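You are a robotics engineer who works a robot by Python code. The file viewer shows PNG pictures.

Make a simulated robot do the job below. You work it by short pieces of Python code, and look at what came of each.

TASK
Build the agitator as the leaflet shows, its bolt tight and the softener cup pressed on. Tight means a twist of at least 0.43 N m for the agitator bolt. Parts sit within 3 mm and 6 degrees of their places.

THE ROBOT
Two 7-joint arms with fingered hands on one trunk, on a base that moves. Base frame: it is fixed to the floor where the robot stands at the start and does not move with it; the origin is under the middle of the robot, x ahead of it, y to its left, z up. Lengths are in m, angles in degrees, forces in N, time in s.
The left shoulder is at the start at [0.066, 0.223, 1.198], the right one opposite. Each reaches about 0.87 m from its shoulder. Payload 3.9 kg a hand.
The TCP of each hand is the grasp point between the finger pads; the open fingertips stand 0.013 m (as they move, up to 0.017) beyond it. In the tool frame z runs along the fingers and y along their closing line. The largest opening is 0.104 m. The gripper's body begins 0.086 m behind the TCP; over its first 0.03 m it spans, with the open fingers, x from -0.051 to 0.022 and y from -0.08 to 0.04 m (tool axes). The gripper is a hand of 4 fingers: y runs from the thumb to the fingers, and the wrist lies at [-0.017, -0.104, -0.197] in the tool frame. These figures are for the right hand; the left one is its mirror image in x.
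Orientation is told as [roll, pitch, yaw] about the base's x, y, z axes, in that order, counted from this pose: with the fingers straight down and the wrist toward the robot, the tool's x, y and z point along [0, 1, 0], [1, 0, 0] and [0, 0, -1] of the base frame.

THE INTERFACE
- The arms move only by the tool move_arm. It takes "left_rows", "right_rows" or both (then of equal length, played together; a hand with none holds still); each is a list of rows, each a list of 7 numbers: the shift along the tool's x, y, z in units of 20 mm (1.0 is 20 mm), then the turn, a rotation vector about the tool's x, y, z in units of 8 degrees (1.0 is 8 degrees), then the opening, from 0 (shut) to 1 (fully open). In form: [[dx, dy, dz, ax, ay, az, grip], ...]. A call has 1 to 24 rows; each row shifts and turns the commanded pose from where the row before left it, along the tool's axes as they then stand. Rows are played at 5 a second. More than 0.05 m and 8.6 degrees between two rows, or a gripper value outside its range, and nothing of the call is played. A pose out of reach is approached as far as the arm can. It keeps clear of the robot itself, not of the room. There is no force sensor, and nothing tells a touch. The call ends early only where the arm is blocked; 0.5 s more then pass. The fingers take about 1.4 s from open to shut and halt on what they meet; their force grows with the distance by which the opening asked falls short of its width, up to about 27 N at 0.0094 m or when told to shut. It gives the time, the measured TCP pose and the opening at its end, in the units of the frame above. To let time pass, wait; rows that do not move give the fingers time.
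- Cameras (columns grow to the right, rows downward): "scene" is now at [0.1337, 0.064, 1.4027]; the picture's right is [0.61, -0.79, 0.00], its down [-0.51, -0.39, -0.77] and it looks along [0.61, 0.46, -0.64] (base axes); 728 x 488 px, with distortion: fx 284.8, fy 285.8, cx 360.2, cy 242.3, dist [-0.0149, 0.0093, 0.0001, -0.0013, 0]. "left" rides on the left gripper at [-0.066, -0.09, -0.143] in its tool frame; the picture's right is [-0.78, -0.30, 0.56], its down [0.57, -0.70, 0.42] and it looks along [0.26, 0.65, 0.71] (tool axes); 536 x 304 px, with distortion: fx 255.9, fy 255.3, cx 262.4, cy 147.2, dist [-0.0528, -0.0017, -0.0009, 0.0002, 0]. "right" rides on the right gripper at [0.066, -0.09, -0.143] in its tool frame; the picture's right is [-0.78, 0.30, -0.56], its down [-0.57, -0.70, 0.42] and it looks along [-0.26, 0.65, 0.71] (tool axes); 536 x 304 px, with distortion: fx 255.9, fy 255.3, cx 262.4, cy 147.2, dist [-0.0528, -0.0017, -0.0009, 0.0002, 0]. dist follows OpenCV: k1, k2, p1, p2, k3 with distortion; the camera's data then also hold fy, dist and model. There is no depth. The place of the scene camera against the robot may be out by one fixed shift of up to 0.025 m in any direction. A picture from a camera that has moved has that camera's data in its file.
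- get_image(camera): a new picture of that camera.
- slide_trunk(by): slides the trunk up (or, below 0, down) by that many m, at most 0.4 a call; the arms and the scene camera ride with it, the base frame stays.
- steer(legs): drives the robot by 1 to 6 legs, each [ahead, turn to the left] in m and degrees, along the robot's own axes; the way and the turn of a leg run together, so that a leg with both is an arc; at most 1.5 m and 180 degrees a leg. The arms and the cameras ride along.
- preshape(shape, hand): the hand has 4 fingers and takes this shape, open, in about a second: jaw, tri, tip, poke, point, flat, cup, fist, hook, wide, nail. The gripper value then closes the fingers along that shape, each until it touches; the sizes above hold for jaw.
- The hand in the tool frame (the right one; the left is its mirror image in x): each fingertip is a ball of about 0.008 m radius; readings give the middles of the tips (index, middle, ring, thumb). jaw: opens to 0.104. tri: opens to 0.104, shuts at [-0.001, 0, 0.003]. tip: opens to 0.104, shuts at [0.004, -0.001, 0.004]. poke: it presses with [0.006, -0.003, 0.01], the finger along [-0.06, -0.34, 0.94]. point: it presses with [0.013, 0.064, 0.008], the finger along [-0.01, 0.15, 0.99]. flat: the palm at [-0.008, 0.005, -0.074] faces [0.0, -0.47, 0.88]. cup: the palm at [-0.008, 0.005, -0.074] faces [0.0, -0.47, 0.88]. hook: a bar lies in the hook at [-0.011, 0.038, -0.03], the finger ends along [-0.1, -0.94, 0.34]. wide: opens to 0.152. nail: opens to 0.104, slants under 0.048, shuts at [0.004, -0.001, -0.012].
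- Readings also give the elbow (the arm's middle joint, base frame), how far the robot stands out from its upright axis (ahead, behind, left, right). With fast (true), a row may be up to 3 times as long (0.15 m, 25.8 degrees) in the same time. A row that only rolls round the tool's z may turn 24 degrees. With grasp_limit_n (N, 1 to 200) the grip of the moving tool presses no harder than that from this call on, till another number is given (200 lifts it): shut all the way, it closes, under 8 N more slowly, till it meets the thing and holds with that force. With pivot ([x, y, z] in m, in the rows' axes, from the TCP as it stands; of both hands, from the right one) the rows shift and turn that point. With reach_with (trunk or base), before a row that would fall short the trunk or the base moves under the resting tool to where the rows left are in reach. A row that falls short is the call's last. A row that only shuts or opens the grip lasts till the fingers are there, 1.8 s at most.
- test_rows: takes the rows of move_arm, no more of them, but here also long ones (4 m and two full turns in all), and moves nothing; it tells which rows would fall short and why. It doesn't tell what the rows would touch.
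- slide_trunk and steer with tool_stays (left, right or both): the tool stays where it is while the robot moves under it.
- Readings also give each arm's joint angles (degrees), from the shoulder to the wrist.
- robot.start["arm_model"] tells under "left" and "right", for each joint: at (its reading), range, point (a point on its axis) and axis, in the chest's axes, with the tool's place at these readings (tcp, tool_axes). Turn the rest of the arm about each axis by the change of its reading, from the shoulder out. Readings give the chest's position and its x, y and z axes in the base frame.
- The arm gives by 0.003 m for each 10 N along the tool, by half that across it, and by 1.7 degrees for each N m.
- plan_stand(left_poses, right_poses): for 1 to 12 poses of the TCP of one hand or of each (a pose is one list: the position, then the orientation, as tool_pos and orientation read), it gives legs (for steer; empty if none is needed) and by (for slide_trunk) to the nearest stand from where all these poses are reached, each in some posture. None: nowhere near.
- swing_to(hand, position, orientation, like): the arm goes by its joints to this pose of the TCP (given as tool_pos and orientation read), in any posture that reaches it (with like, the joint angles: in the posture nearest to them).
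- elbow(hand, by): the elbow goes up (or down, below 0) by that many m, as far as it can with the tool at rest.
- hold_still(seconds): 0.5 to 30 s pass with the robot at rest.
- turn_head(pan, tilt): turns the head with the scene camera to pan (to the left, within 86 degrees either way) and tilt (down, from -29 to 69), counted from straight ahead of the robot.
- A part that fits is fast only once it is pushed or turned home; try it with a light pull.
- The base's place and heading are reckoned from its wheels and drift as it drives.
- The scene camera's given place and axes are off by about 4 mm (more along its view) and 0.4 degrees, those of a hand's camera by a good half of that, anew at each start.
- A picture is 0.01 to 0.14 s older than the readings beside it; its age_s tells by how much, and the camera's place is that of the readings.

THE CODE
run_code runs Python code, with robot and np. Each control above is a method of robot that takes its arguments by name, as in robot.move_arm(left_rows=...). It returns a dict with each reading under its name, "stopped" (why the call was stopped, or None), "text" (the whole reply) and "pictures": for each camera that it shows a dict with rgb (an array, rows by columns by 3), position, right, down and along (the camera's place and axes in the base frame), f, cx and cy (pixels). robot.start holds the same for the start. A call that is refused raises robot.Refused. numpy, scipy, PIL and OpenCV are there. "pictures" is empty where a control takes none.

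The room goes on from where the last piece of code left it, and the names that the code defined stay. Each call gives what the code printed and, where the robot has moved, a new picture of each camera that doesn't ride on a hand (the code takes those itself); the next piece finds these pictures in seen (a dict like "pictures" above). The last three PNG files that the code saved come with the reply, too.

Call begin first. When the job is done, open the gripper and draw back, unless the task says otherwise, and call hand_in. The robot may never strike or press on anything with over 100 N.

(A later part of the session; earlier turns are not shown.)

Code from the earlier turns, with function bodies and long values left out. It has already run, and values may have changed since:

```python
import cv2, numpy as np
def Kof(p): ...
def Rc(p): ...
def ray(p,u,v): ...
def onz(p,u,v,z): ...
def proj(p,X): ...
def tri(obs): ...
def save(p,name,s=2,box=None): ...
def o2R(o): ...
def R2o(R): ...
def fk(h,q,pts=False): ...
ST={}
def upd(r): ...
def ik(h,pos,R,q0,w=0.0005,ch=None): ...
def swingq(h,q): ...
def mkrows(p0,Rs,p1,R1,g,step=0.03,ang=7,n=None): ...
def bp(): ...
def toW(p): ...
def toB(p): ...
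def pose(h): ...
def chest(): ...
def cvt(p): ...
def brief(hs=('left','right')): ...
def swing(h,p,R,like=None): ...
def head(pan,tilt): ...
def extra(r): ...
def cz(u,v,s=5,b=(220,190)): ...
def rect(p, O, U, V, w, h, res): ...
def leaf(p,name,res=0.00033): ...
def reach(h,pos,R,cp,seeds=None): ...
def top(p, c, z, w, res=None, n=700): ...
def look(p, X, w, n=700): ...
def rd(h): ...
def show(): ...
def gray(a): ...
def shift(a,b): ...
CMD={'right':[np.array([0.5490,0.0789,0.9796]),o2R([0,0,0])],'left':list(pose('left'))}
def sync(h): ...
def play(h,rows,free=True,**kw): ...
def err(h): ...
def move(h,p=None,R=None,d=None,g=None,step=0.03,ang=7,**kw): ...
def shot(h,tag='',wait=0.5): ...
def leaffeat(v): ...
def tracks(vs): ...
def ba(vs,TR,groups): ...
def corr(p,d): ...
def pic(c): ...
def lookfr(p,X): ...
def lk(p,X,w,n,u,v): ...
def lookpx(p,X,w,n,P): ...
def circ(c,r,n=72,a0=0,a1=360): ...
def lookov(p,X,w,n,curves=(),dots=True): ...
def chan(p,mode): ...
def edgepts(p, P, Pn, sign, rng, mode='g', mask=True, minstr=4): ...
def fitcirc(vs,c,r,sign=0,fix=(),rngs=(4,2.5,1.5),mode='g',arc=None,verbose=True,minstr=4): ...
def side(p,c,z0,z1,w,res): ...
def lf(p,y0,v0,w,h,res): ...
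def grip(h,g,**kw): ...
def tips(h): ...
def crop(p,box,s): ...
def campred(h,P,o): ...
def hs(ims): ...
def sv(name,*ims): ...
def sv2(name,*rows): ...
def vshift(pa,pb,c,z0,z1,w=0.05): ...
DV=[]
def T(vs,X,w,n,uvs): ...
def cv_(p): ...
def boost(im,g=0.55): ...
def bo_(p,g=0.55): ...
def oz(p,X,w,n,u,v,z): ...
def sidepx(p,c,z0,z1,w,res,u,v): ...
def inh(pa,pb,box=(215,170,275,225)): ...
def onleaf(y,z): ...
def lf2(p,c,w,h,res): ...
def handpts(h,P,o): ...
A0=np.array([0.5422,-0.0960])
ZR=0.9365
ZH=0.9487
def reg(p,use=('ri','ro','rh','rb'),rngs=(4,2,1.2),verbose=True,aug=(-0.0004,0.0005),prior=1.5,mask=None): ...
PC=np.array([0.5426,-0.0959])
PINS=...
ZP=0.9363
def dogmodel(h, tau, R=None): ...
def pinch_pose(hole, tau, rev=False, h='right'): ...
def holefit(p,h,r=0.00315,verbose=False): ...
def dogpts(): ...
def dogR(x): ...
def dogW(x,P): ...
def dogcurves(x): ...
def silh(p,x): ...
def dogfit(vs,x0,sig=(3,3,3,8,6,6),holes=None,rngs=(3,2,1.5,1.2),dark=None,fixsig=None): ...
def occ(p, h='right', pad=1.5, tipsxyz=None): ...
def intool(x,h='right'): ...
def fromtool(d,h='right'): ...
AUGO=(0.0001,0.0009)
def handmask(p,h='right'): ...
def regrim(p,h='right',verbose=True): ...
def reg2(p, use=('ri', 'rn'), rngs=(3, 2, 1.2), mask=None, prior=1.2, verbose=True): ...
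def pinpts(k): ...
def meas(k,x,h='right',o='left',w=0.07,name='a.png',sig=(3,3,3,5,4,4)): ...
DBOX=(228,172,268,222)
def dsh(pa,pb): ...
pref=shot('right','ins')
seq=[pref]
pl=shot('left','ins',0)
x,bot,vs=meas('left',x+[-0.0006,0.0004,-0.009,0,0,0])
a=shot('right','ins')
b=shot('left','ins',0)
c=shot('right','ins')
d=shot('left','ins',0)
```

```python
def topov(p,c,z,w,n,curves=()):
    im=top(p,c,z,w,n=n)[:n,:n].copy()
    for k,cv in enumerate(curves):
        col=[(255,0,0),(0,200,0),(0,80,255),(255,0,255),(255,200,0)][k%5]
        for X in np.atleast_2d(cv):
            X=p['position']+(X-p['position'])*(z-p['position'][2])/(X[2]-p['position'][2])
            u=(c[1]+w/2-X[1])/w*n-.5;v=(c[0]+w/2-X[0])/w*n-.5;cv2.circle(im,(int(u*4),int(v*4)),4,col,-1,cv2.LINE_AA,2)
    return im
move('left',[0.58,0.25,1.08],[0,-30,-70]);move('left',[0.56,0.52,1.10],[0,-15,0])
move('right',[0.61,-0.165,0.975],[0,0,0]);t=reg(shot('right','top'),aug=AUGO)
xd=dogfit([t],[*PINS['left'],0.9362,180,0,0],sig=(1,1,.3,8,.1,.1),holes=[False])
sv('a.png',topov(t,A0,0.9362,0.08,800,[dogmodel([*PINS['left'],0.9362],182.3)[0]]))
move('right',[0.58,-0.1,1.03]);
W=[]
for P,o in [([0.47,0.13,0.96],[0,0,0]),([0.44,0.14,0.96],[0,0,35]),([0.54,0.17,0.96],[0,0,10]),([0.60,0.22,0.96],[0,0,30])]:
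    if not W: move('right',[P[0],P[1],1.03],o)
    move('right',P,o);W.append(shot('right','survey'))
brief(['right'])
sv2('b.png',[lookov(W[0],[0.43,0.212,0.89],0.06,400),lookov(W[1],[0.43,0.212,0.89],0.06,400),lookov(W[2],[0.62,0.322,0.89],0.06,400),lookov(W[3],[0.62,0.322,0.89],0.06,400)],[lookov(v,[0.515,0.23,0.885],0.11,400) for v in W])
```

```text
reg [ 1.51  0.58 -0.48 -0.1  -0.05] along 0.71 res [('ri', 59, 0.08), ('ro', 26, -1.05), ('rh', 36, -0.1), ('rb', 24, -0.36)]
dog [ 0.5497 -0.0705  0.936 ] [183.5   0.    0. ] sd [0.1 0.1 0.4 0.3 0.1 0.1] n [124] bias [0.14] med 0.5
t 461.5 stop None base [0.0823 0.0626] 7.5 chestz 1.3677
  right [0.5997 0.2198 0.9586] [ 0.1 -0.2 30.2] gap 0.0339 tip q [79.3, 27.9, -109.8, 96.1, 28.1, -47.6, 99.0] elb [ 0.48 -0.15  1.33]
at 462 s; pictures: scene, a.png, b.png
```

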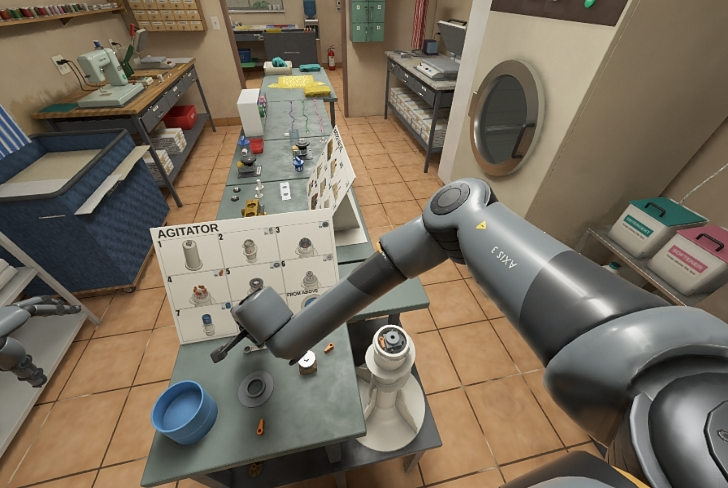

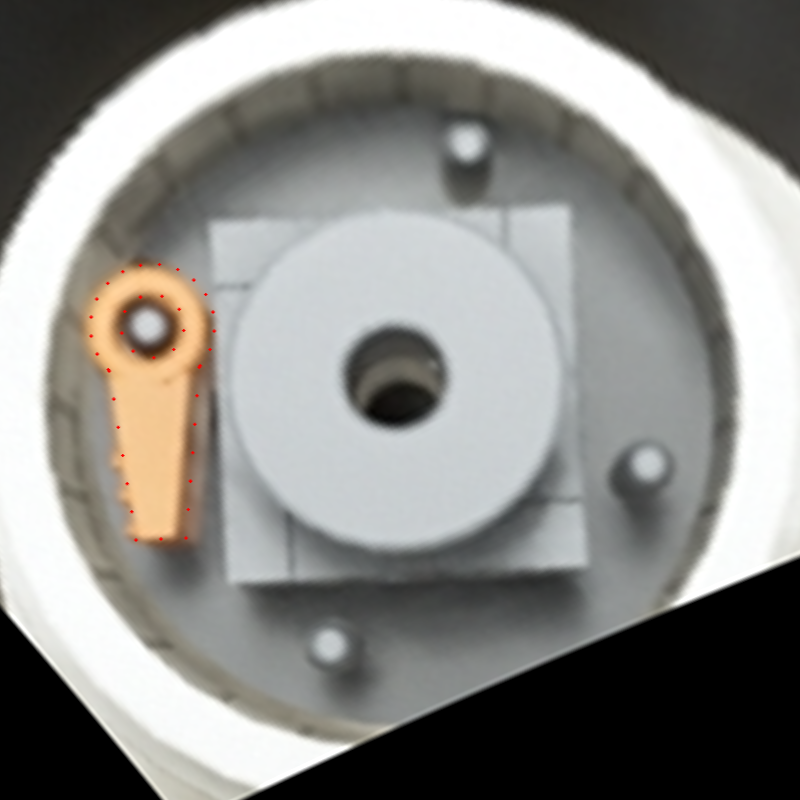

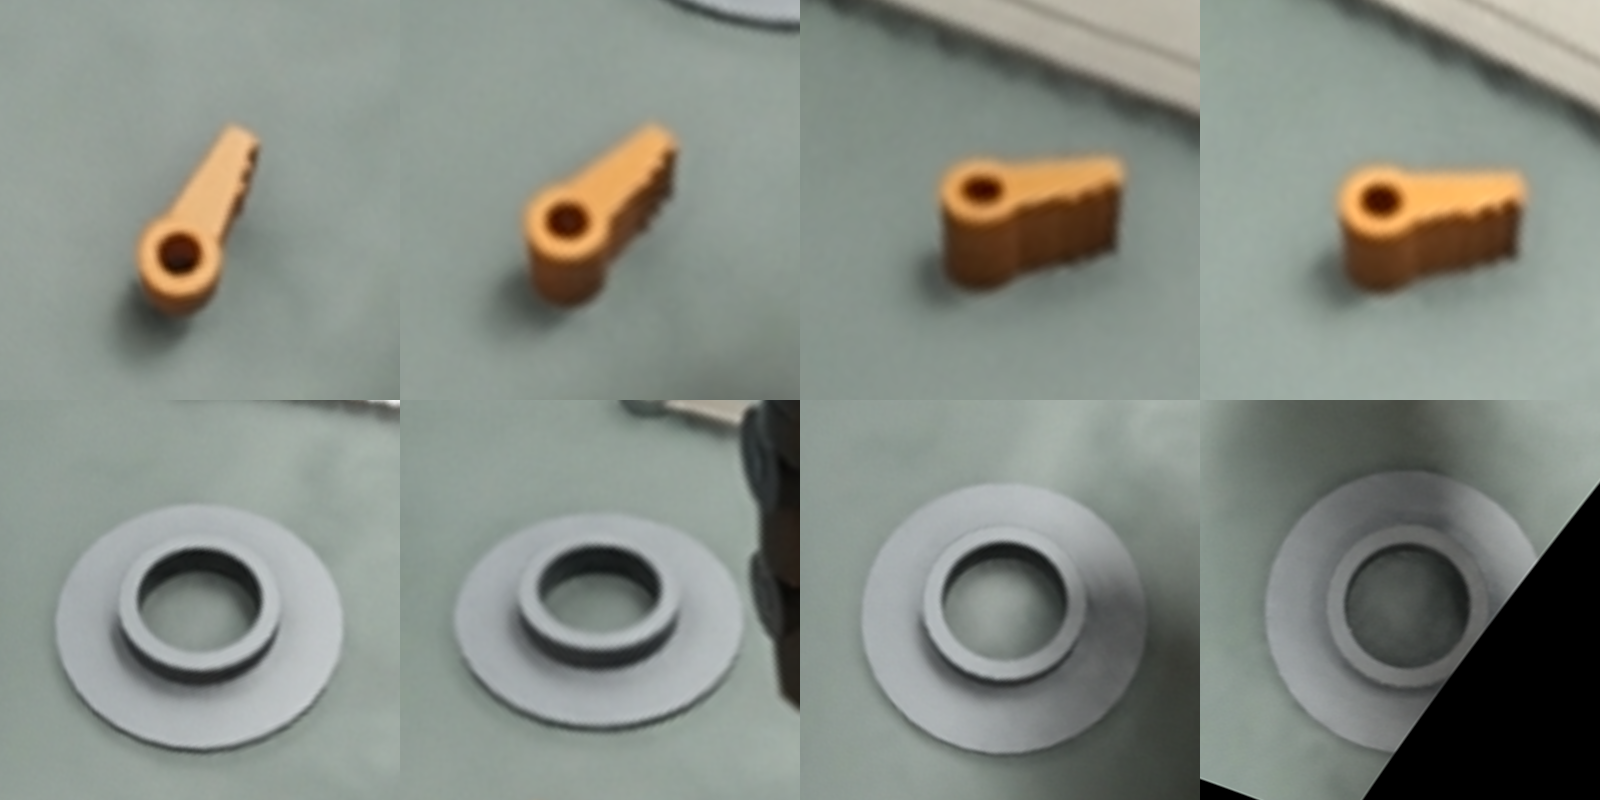

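```python
XD=[0.43,0.212,0.89];XA=[0.62,0.322,0.89]
def doginit(v,X,w,n,huv,tuv):
    h=oz(v,X,w,n,*huv,0.895);t=oz(v,X,w,n,*tuv,0.895);return np.r_[h,np.degrees(np.arctan2(*(t-h)[1::-1])),0,0]
FL=(3,3,.3,8,.1,.1)
xD=dogfit(W[:2],doginit(W[0],XD,.06,400,(180,253),(244,133)),sig=FL)
xA=dogfit(W[2:],doginit(W[3],XA,.06,400,(181,200),(325,185)),sig=FL)
xB=dogfit(DV[:2],[0.5787,0.0493,0.895,128,0,0],sig=FL)
XPl=[0.515,0.23,0.885]
X,e=T(W,XPl,.11,400,[(200,198),(200,191),(205,199),(206,205)]);print(X,e)
pi_=fitcirc(W,X,0.0165,0);po=fitcirc(W[:2],pi_[:3],0.0215,-1,arc=(110,250),fix='z');pd=fitcirc(W,[*X[:2],0.884],0.039,-1)
sv('a.png',*[lookov(v,XPl,0.1,400,[circ(c[:3],c[3],24) for c in(pi_,po,pd)]) for v in W])
for psi in(-105,-100,75,80,166,-14):
    print(psi,reach('right',[0.55,-0.1,0.95],o2R([0,0,psi]),chest()[0]))
```

```text
dog [0.4205 0.2118 0.8967] [-7.5  0.  -0. ] sd [0.2 0.1 0.3 0.3 0.1 0.1] n [87, 88] bias [-0.22 -0.08] med 0.51
dog [0.6127 0.3204 0.8989] [-46.8  -0.   -0. ] sd [0.4 0.2 0.5 0.5 0.1 0.1] n [82, 85] bias [ 0.04 -0.11] med 0.39
dog [0.5847 0.0484 0.8784] [127.8   0.   -0. ] sd [0.3 0.1 0.7 0.3 0.1 0.1] n [79, 78] bias [0.76 0.82] med 0.3
[0.5127 0.2286 0.8907] [0.0009, 0.0003, 0.0007, 0.0003]
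circ [0.5125 0.2283 0.8927 0.0168] med res px 0.23 n 254
circ [0.5103 0.2289 0.8927 0.0215] med res px 0.2 n 144
circ [0.5126 0.2284 0.8838 0.0391] med res px 0.23 n 232
-105 [  10.5573  -20.2663  -11.1334   81.4636  -51.1922 -113.      112.8469]
-100 [   9.0412  -16.5147  -15.8389   83.9103  -47.7693 -113.      110.4496]
75 [ 10.9367  49.5296 -30.7082 112.8903  70.4588 -62.3307 -40.045 ]
80 [ 11.0364  46.1961 -28.1083 110.9537  71.8409 -67.6619 -46.5522]
166 [  74.4476   44.6117 -108.6571   65.7338  -50.0238   79.4717   34.3644]
-14 [  7.6835  44.7712 -50.3248 119.8943  -2.8434 -77.0756  76.9764]
at 462 s; pictures: a.png
```

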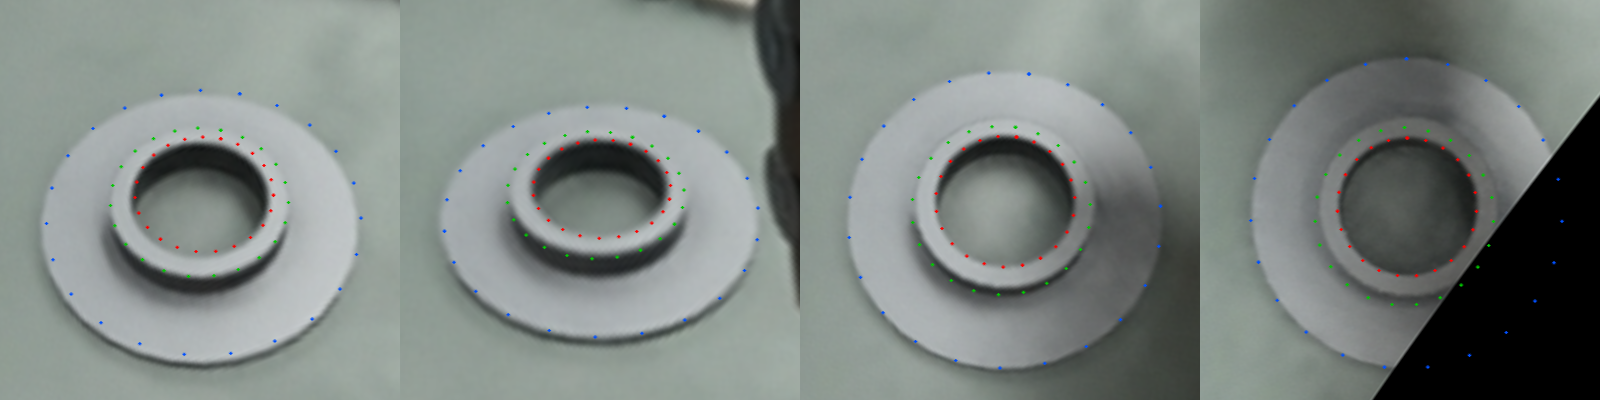

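```python
FL=(3,3,.01,8,.1,.1)
def perr(p):
    c=cv_(p);return 0.65*(p['position']-c['position'])+0.35*(p['tool'][0]-p['cmd'][0])
def approach(x,rev,h='right',zt=0.8977,g=0.37,cross=False):
    if cross:
        def pp(x):
            psi=(x[3]+90*cross-14+180)%360-180;mid=x[:2]+0.005*np.array([np.cos(np.radians(x[3])),np.sin(np.radians(x[3]))])
            return mid-(o2R([0,0,psi])@np.array([0.004,-0.001,0]))[:2],psi
    else: pp=lambda x:pinch_pose(x[:2],x[3]-0.8,rev,h)
    xy,psi=pp(x)
    move(h,[*CMD[h][0][:2],max(CMD[h][0][2],0.98)]);move(h,[*xy,0.98],[0,0,psi],g=g);move(h,[*xy,0.925],step=0.015);E=[]
    for z in(0.916,0.911):
        move(h,[*xy,z],step=0.005);p=shot(h,'pick');E.append(perr(p))
    e=np.mean(E,0);c=occ(cv_(p),h);x=dogfit([c],[*(x[:2]-e[:2]),0.895-e[2],x[3],0,0],sig=FL,rngs=(4,3,2,1.2));xy,psi=pp(x)
    for z in(0.907,0.903):
        move(h,[*xy,z],[0,0,psi],step=0.005);p=shot(h,'pick');E.append(perr(p))
    e=np.mean(E,0);print('err',(np.array(E)*1e3).round(1).tolist(),(e*1e3).round(1))
    c=occ(cv_(p),h);x=dogfit([c],[*x[:2],0.895-e[2],x[3],0,0],sig=FL);xy,psi=pp(x)
    move(h,[*xy,zt-e[2]],[0,0,psi],step=0.003);p=shot(h,'pick');c=occ(cv_(p),h);x=dogfit([c],x,sig=FL)
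    print('residual',((pp(x)[0]-xy)*1e3).round(1),round(pp(x)[1]-psi,1),'in tool',(intool(x,h)[0]*1e3).round(1));brief([h])
    sv('a.png',lookov(bo_(c,.7),x[:3],0.07,600,dogcurves(x)))
    return x,p,e
xD[2]=0.895
x,p0,e=approach(xD,True)
```

```text
dog [0.4207 0.2121 0.8959] [-7.8  0.   0.1] sd [0.1 0.1 0.  0.5 0.1 0.1] n [114] bias [0.05] med 0.58
err [[-0.9, -0.6, -1.0], [-1.5, -0.7, -0.8], [-1.5, -1.2, 0.1], [-1.5, -2.0, -0.5]] [-1.4 -1.1 -0.6]
dog [0.4215 0.2123 0.8956] [-7.8  0.   0. ] sd [0.1 0.1 0.  0.5 0.1 0.1] n [116] bias [0.06] med 0.53
dog [0.4226 0.2116 0.8956] [-8.1  0.1  0.1] sd [0.1 0.1 0.  0.4 0.1 0.1] n [118] bias [0.13] med 0.52
residual [ 1.1 -0.7] -0.2 in tool [ 2.8 -6.8  2.7]
t 471.7 stop None base [0.0823 0.0626] 7.5 chestz 1.3679
  right [0.4268 0.2048 0.8964] [  0.3   0.  -19.7] gap 0.0385 tip q [63.3, 7.6, -109.2, 99.4, 32.9, -97.4, 148.2] elb [ 0.44 -0.08  1.23]
at 472 s; pictures: scene, a.png
```

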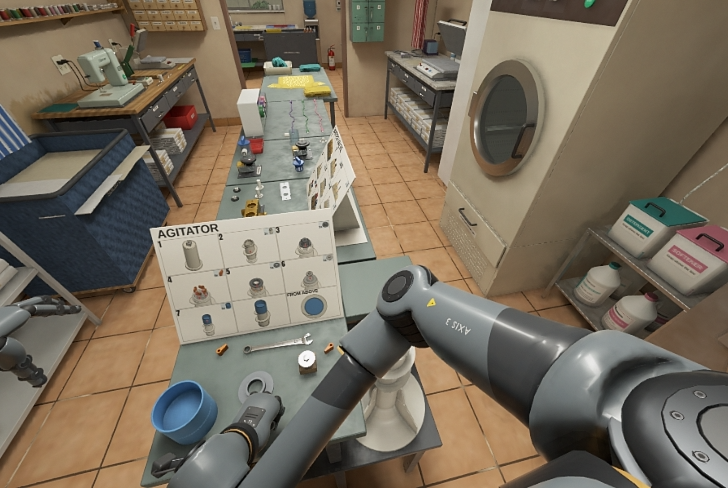

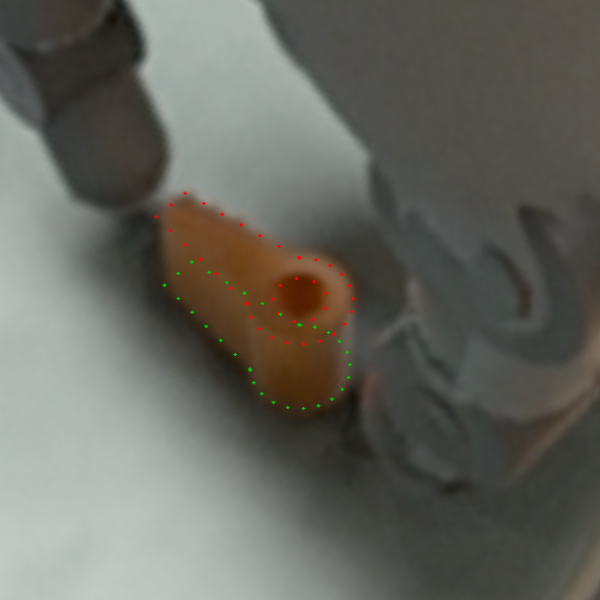

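```python
def pinch(x,p0,h='right',f=3):
    d0=intool(x,h)
    grip(h,0.0,grasp_limit_n=f);upd(robot.hold_still(seconds=1.0));p1=shot(h,'pick');print(ST[h+'_finger_gap'],(tips(h)[[0,3]]*1e3).round(1).tolist())
    move(h,d=[0,0,0.012],step=0.004);p2=shot(h,'pick');print(ST[h+'_finger_gap'],(tips(h)[[0,3]]*1e3).round(1).tolist())
    c=occ(cv_(p2),h);xh=dogfit([c],fromtool(d0,h),sig=(3,3,.05,8,5,5));D=intool(xh,h);print('in tool',(D[0]*1e3).round(1))
    sv('a.png',*[crop(bo_(v,0.7),(205,145,305,245),4.5) for v in (p0,p1,p2)],lookov(bo_(c,.7),xh[:3],0.06,450,dogcurves(xh)))
    return xh,D
move('right',d=[0.0004,-0.0003,0.0005]);x[2]+=0.0005
xh,DH=pinch(x,p0)
```

```text
0.0243 [[7.6, 19.0, 3.4], [-0.8, -20.1, 2.8]]
0.0243 [[7.6, 19.0, 3.4], [-0.8, -20.1, 2.8]]
dog [0.4239 0.2106 0.9081] [-9.9  0.4  7.9] sd [0.3 0.2 0.1 0.6 1.5 1.3] n [77] bias [0.26] med 0.36
in tool [ 2.4 -5.8  2.7]
at 476 s; pictures: scene, a.png
```

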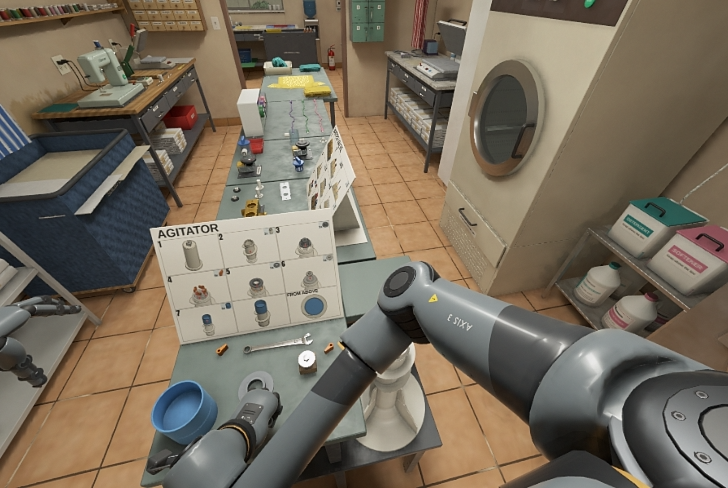

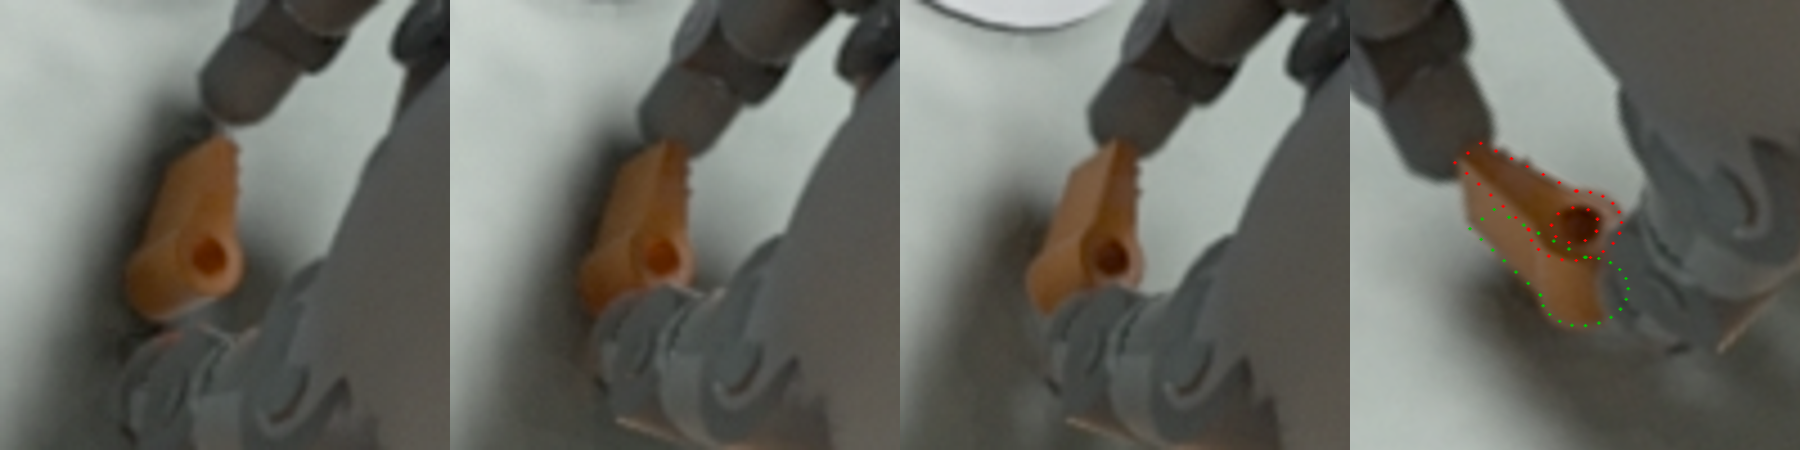

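```python
TAU={'far':92,'left':182,'near':272,'right':2}
def carry(k,D,ztop=0.972,h='right'):
    x=fromtool(D,h);psi=R2o(CMD[h][1])[2]+TAU[k]-x[3];psi=(psi+180)%360-180
    move(h,[*CMD[h][0][:2],0.99],step=0.015)
    tgt=np.r_[PINS[k],ztop]-o2R([0,0,psi])@D[0]
    move(h,[*tgt[:2],0.99],[0,0,psi],step=0.02);move(h,tgt,step=0.01);print(psi,err(h),ST[h+'_finger_gap']);brief([h])
carry('right',DH)
move('left',[0.58,0.25,1.08],[0,-30,-70]);move('left',[0.62,0.055,1.01],[0,-30,-62])
x=fromtool(DH);x[4:]=0
x,bot,vs=meas('right',x,w=0.1)
```

```text
-7.985610666077861 (array([-0.7, -0.3, -1.9]), array([-0.09,  0.11,  0.19])) 0.0225
t 483.1 stop None base [0.0823 0.0626] 7.5 chestz 1.3632
  right [ 0.5403 -0.124   0.9728] [-0.1  0.1 -7.8] gap 0.0225 tip q [71.4, 82.6, -124.0, 133.7, 3.6, -58.9, 124.3] elb [ 0.36 -0.38  1.39]
reg right [ 1.22 -0.58 -1.8   0.69] [56, 23] 0.34
reg left [ 0.54 -1.13 -1.23  0.78] [55, 21] 0.33
dog [ 0.5339 -0.1202  0.9709] [ 2.2 -3.   2.5] sd [0.2 0.2 0.3 0.8 2.2 0.6] n [9, 63] bias [0.92 0.13] med 0.53
bottom of hole - pin top (mm) [-2.3 -0.4 20.6]
at 488 s; pictures: scene, a.png
```

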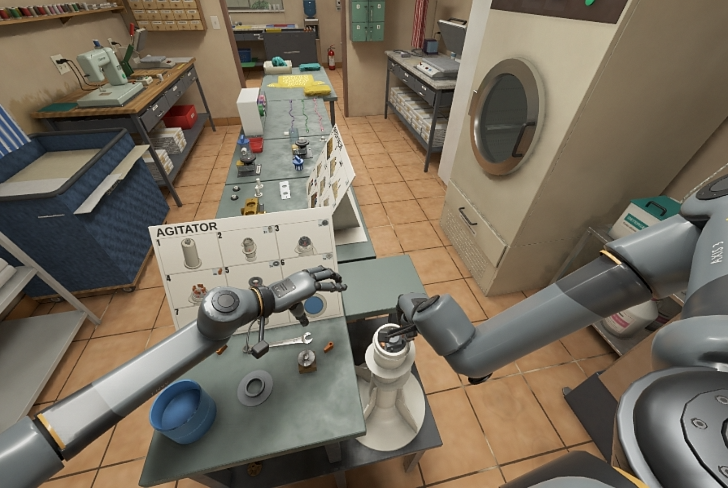

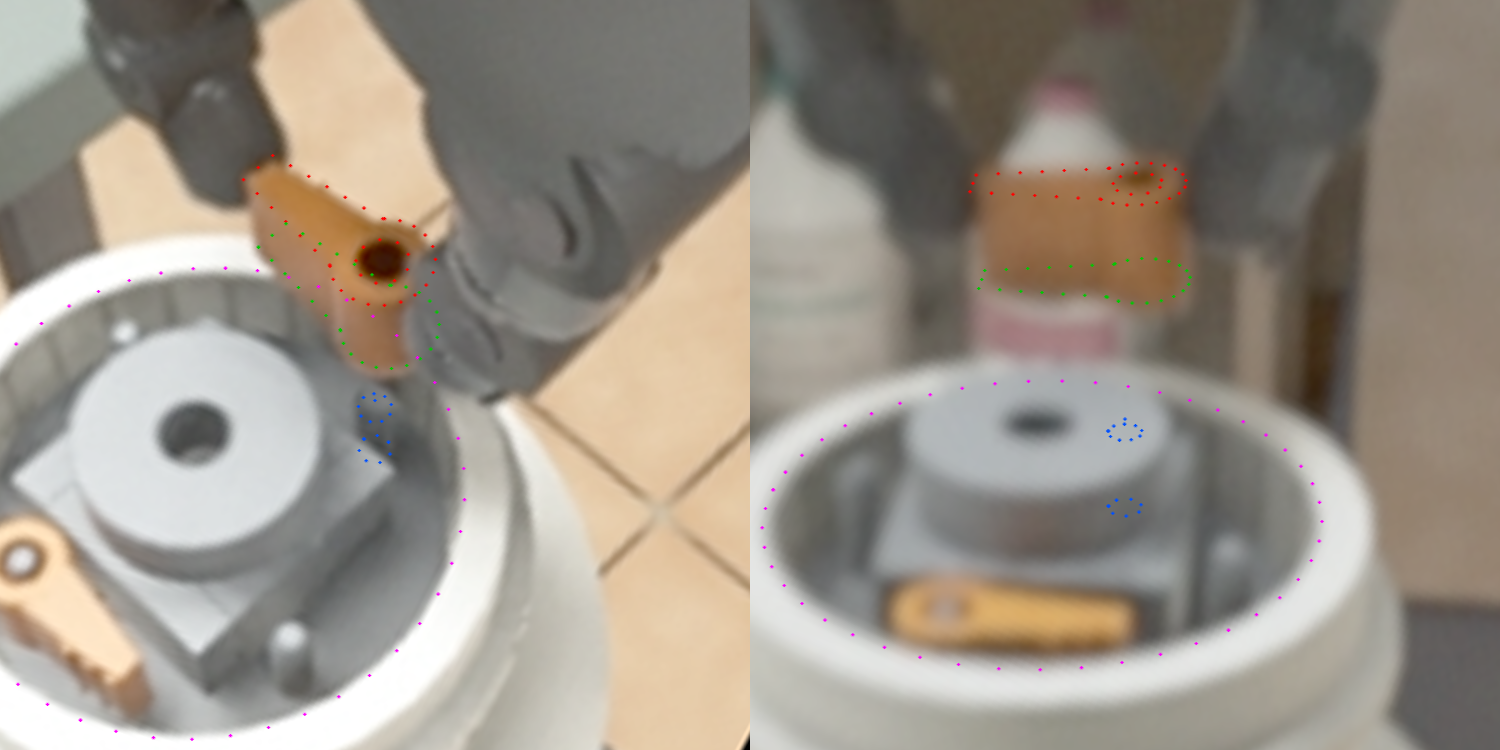

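```python
def allpins(): return np.array([[*PINS[k],ZP] for k in PINS]+[[*PC,ZH]])
def meas(k,x,h='right',o='left',w=0.08,name='a.png',sig=(3,3,3,5,4,4),use=(0,1)):
    a=shot(h,'ins');b=shot(o,'ins',0) if o else None
    vs=[reg2(v,mask=handmask(v,h)) for v in(a,b) if v is not None]
    for v in vs: occ(v,h)
    x=dogfit([vs[i] for i in use if i<len(vs)],x,sig=sig,holes=[True,False])
    bot=dogW(x,np.array([[0,0,-0.014]]))[0];print('bottom of hole - pin top (mm)',((bot-np.r_[PINS[k],ZP])*1e3).round(1))
    sv(name,*[lookov(bo_(v,.6),[*(PINS[k]*.6+PC*.4),0.943],w,750,dogcurves(x)+[np.vstack([pinpts(k),allpins()]),circ([*(A0+AUGO),ZR],0.0349,48)]) for v in vs])
    return x,bot,vs
d=np.array([0.0021,0.0001,-0.017]);move('right',d=[d[0],d[1],0]);move('right',d=[0,0,d[2]],step=0.005)
x1=x.copy();x1[:3]+=d
x,bot,vs=meas('right',x1,sig=(1.5,1.5,1,2,2,2))
```

```text
reg right [ 1.1   0.37 -1.1   0.68] [49, 17] 0.36
reg left [ 0.39 -0.64 -0.92  0.73] [50, 22] 0.42
dog [ 0.5367 -0.1186  0.9552] [ 0.2 -3.4  2.4] sd [0.2 0.2 0.4 0.7 1.4 0.7] n [18, 36] bias [ 0.94 -0.25] med 0.39
bottom of hole - pin top (mm) [0.5 1.1 4.9]
at 491 s; pictures: scene, a.png
```

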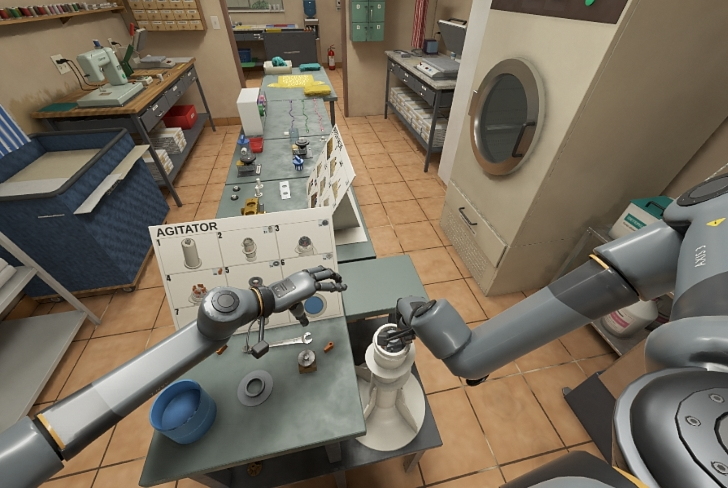

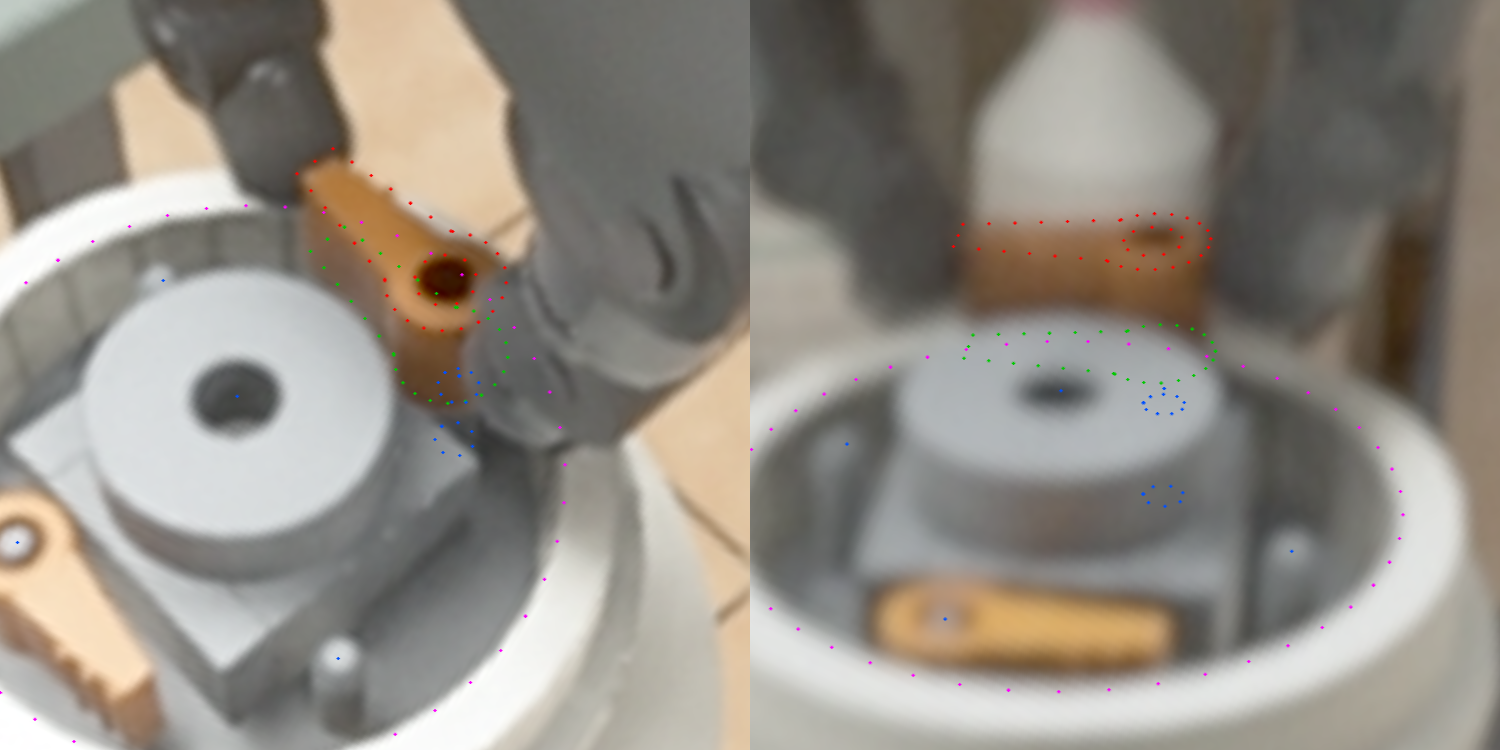

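```python
def lower(n,dz=0.0017,h='right',lim=1.0):
    pref=shot(h,'ins');seq=[pref]
    for k in range(n):
        move(h,d=[0,0,-dz]);p=shot(h,'ins');seq.append(p);s=dsh(pref,p)
        q=reg2(cv_(p),mask=handmask(cv_(p)),verbose=False,prior=2)
        print(CMD[h][0][2].round(4),(perr(p)*1e3).round(1),s.round(2),((q['position']-cv_(p)['position'])*1e3).round(1))
        if np.linalg.norm(s)>lim:break
    sv('b.png',*[crop(bo_(v,0.7),(220,155,300,235),3.5) for v in seq[-6:]]);return seq
move('right',d=[-0.0004,-0.0008,0],R=[0,0,-7.2])
seq=lower(5)
x[:3]+=[-0.0004,-0.0008,-0.0017*(len(seq)-1)]
x,bot,vs=meas('right',x,sig=(1.5,1.5,1,2,2,2),use=(0,))
```

```text
0.956 [ 0.5 -0.6 -0.1] [0.48 0.4 ] [ 1.1 -0.8 -1.6]
0.9543 [ 0.4 -1.5 -1.6] [0.65 0.36] [ 0.9 -0.8 -2.4]
0.9526 [-0.2 -0.4 -2. ] [0.76 0.29] [ 1.3 -0.9 -2. ]
0.9509 [ 1.  -0.8 -1.3] [0.79 0.29] [ 1.4 -0.9 -2.3]
0.9492 [ 1.1 -0.8  0. ] [0.69 0.42] [ 1.6 -0.9 -0.8]
reg right [ 0.14 -0.24 -0.77  0.73] [49, 17] 0.24
reg left [ 0.26  0.03 -0.38  0.67] [48, 14] 0.25
dog [ 0.537  -0.1202  0.9474] [ 3.  -7.9  3. ] sd [0.6 0.6 1.1 0.8 2.3 1.5] n [52] bias [0.09] med 0.39
bottom of hole - pin top (mm) [ 0.8 -1.6 -2.8]
at 497 s; pictures: scene, b.png, a.png
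```

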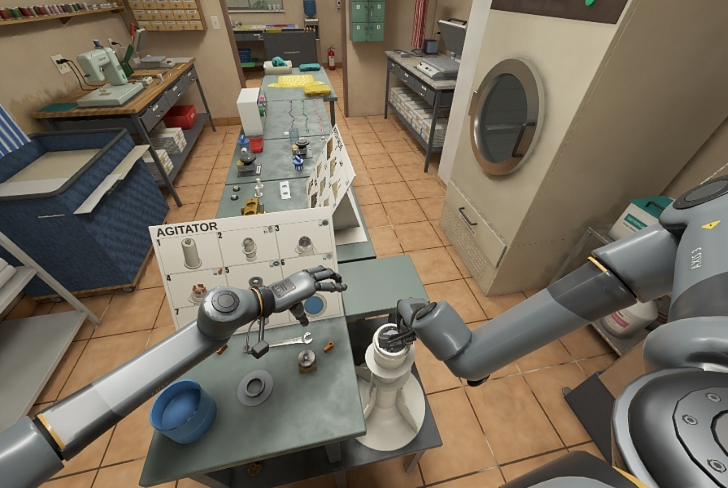

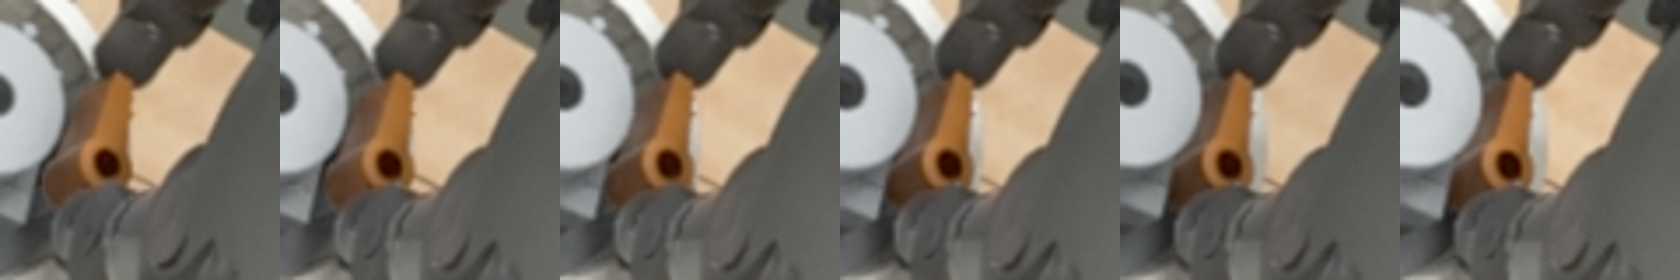

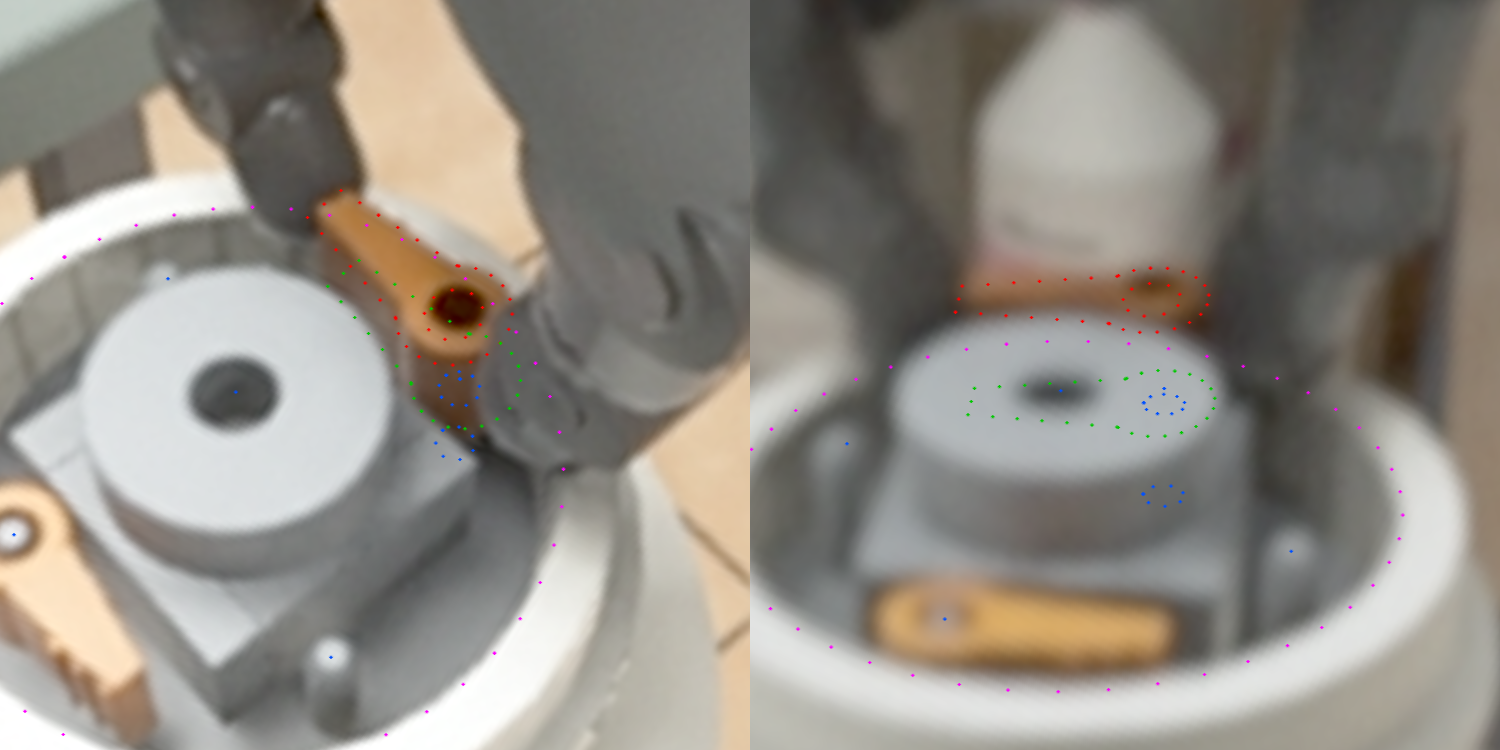

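```python
def release(k,h='right',up=0.0008):
    move(h,d=[0,0,up]);grip(h,0.33);a=shot(h,'ins');b=shot('left','ins',0)
    move(h,d=[0,0,0.03],step=0.008);return a,b
def topshot():
    move('right',[*CMD['right'][0][:2],0.98]);move('right',[0.60,-0.165,0.975],[0,0,0]);t=reg(shot('right','top'),aug=AUGO)
    return topov(t,A0,0.9362,0.08,700,[dogmodel([*PINS[k],0.9362],TAU[k])[0] for k in PINS]),t
a,b=release('right');im,t=topshot()
sv('a.png',lookov(bo_(a,.6),[*PINS['right'],0.94],0.08,700),im)
```

```text
reg [ 1.02 -0.95  0.76 -0.04 -0.13] along -0.57 res [('ri', 72, 0.11), ('ro', 30, -0.92), ('rh', 36, -0.08), ('rb', 24, -0.52)]
at 503 s; pictures: scene, a.png
```

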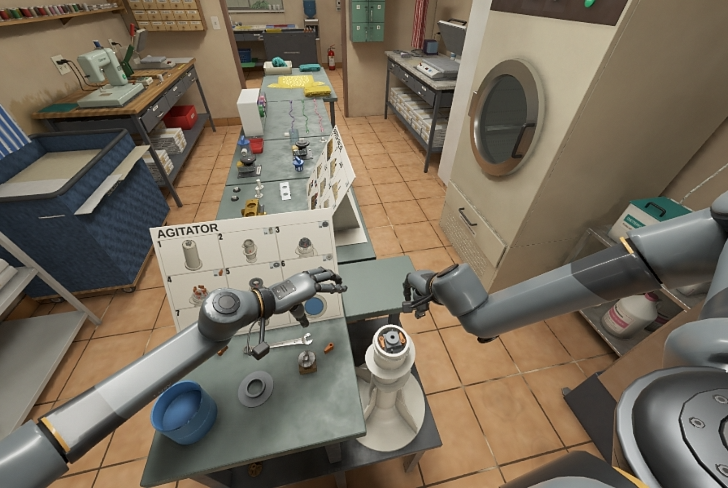

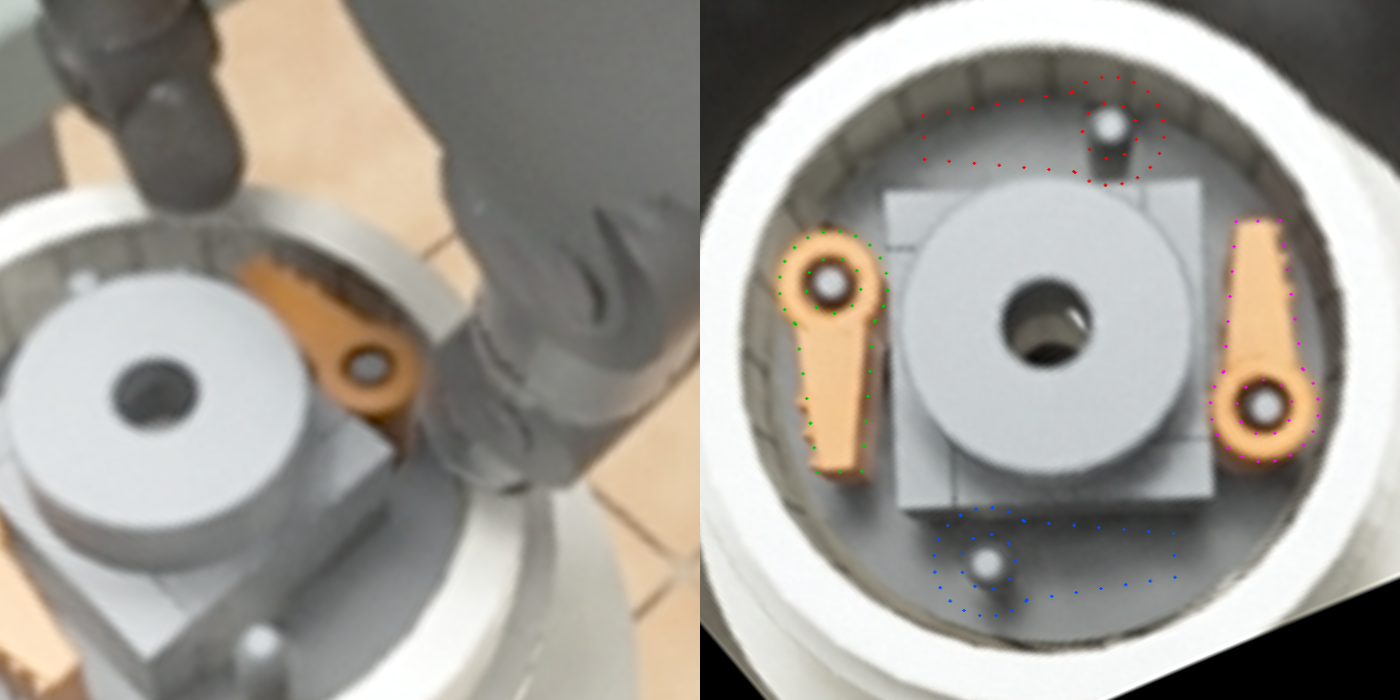

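```python
move('left',[0.58,0.25,1.08],[0,-30,-70]);move('left',[0.56,0.52,1.10],[0,-15,0])
move('right',d=[0,0,0.03])
xB=np.array([0.5787,0.049,0.895,128,0,0])
x,p0,e=approach(xB,False,zt=0.8955,g=0.22,cross=-1)
```

```text
dog [0.579  0.0485 0.8958] [126.3   0.1  -0. ] sd [0.1 0.1 0.  0.5 0.1 0.1] n [90] bias [0.03] med 0.47
err [[-0.1, 0.0, -0.2], [-0.3, -0.3, -1.4], [0.1, -0.3, -1.2], [-0.1, -0.5, -0.5]] [-0.1 -0.3 -0.8]
dog [0.5787 0.0489 0.8958] [127.3   0.1  -0. ] sd [0.1 0.1 0.  0.5 0.1 0.1] n [99] bias [-0.07] med 0.7
dog [0.5787 0.0484 0.8958] [127.3   0.1  -0. ] sd [0.1 0.1 0.  0.4 0.1 0.1] n [105] bias [0.02] med 0.62
residual [ 0.1 -0.5] -0.0 in tool [-1.3  0.1  0.5]
t 519.0 stop None base [0.0823 0.0626] 7.5 chestz 1.3629
  right [0.5776 0.0502 0.8951] [ 0.   0.2 23.5] gap 0.0239 tip q [68.0, 50.5, -116.7, 107.9, 4.2, -45.0, 110.4] elb [ 0.45 -0.28  1.31]
at 519 s; pictures: scene, a.png
```

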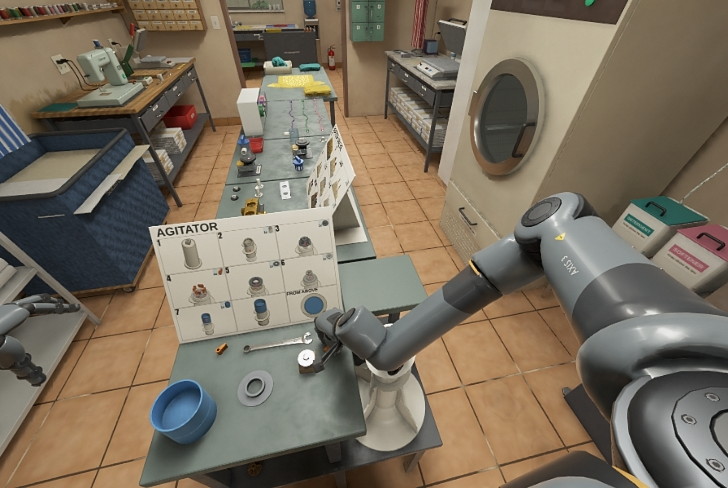

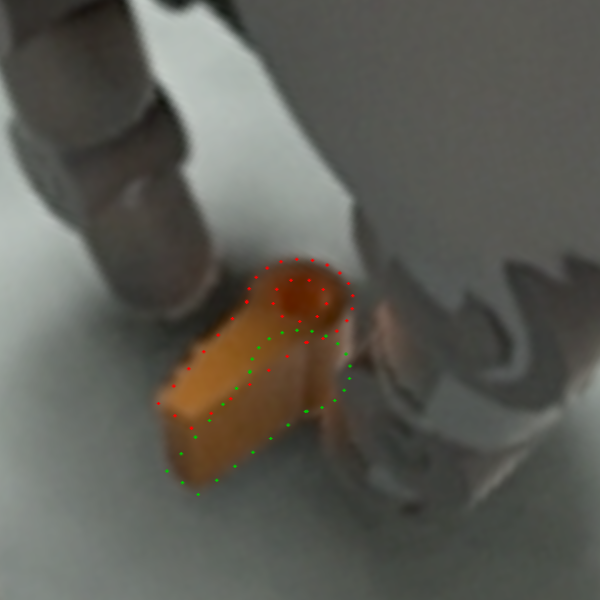

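```python
u=np.array([np.cos(np.radians(x[3])),np.sin(np.radians(x[3])),0]);move('right',d=u*0.003)
xh,DH=pinch(x,p0)
```

```text
0.0009 [[6.6, 7.3, 4.7], [0.5, -11.7, 2.9]]
0.0009 [[6.6, 7.3, 4.7], [0.5, -11.7, 2.9]]
dog [0.5773 0.0492 0.9078] [118.6   2.9  15.1] sd [0.1 0.1 0.  4.3 3.7 1.5] n [17] bias [0.07] med 0.55
in tool [-3.  -0.3  0.5]
at 524 s; pictures: scene, a.png
```

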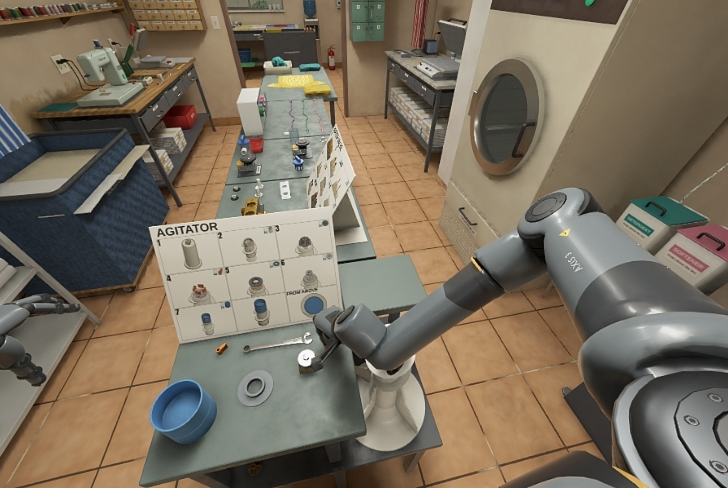

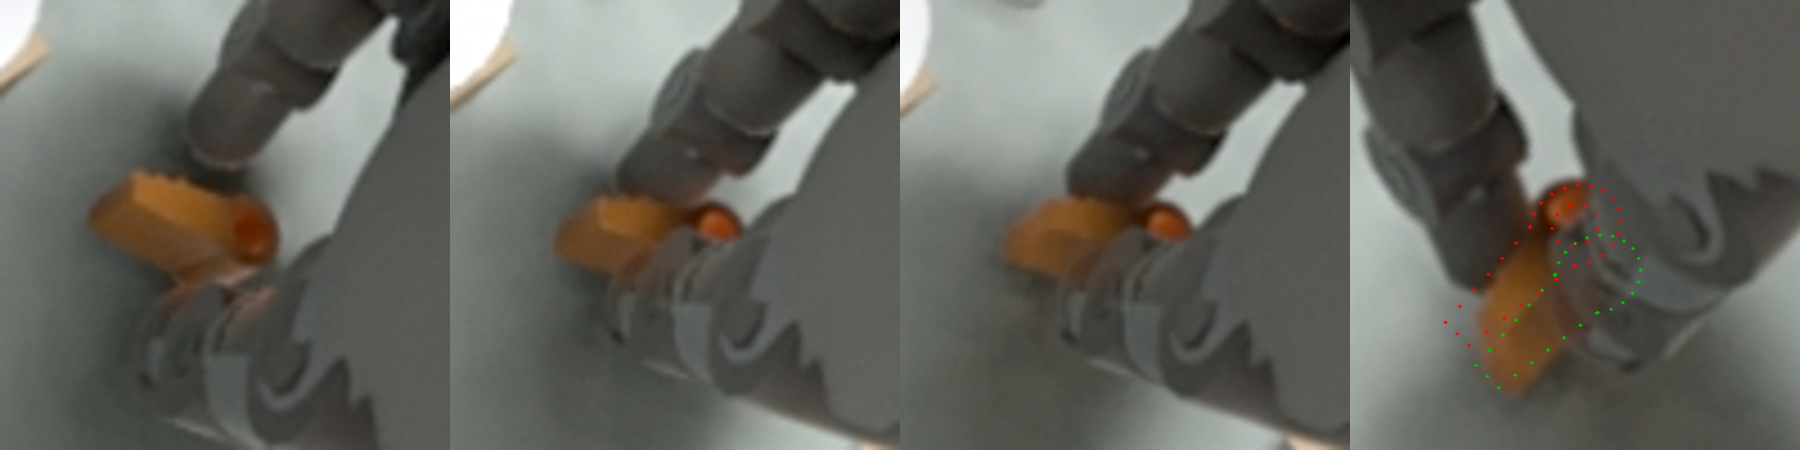

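```python
zpick=CMD['right'][0][2]-0.012
move('right',[*CMD['right'][0][:2],0.96],step=0.015);move('right',[0.47,0.085,0.96],[0,0,55],step=0.02);move('right',[0.47,0.085,0.905],step=0.01);p=shot('right');print(perr(p))
move('right',[0.47,0.085,zpick+0.0002],step=0.003);p=shot('right');print(perr(p));grip('right',0.25);move('right',d=[0,0,0.035],step=0.008)
p2=shot('right');Xv=[0.47,0.088,0.89]
sv('a.png',lookov(bo_(p,.7),Xv,0.07,600),lookov(bo_(p2,.7),Xv,0.07,600))
```

```text
[-0.0007 -0.0021 -0.0019]
[-0.0014 -0.0009 -0.0011]
at 534 s; pictures: scene, a.png
```

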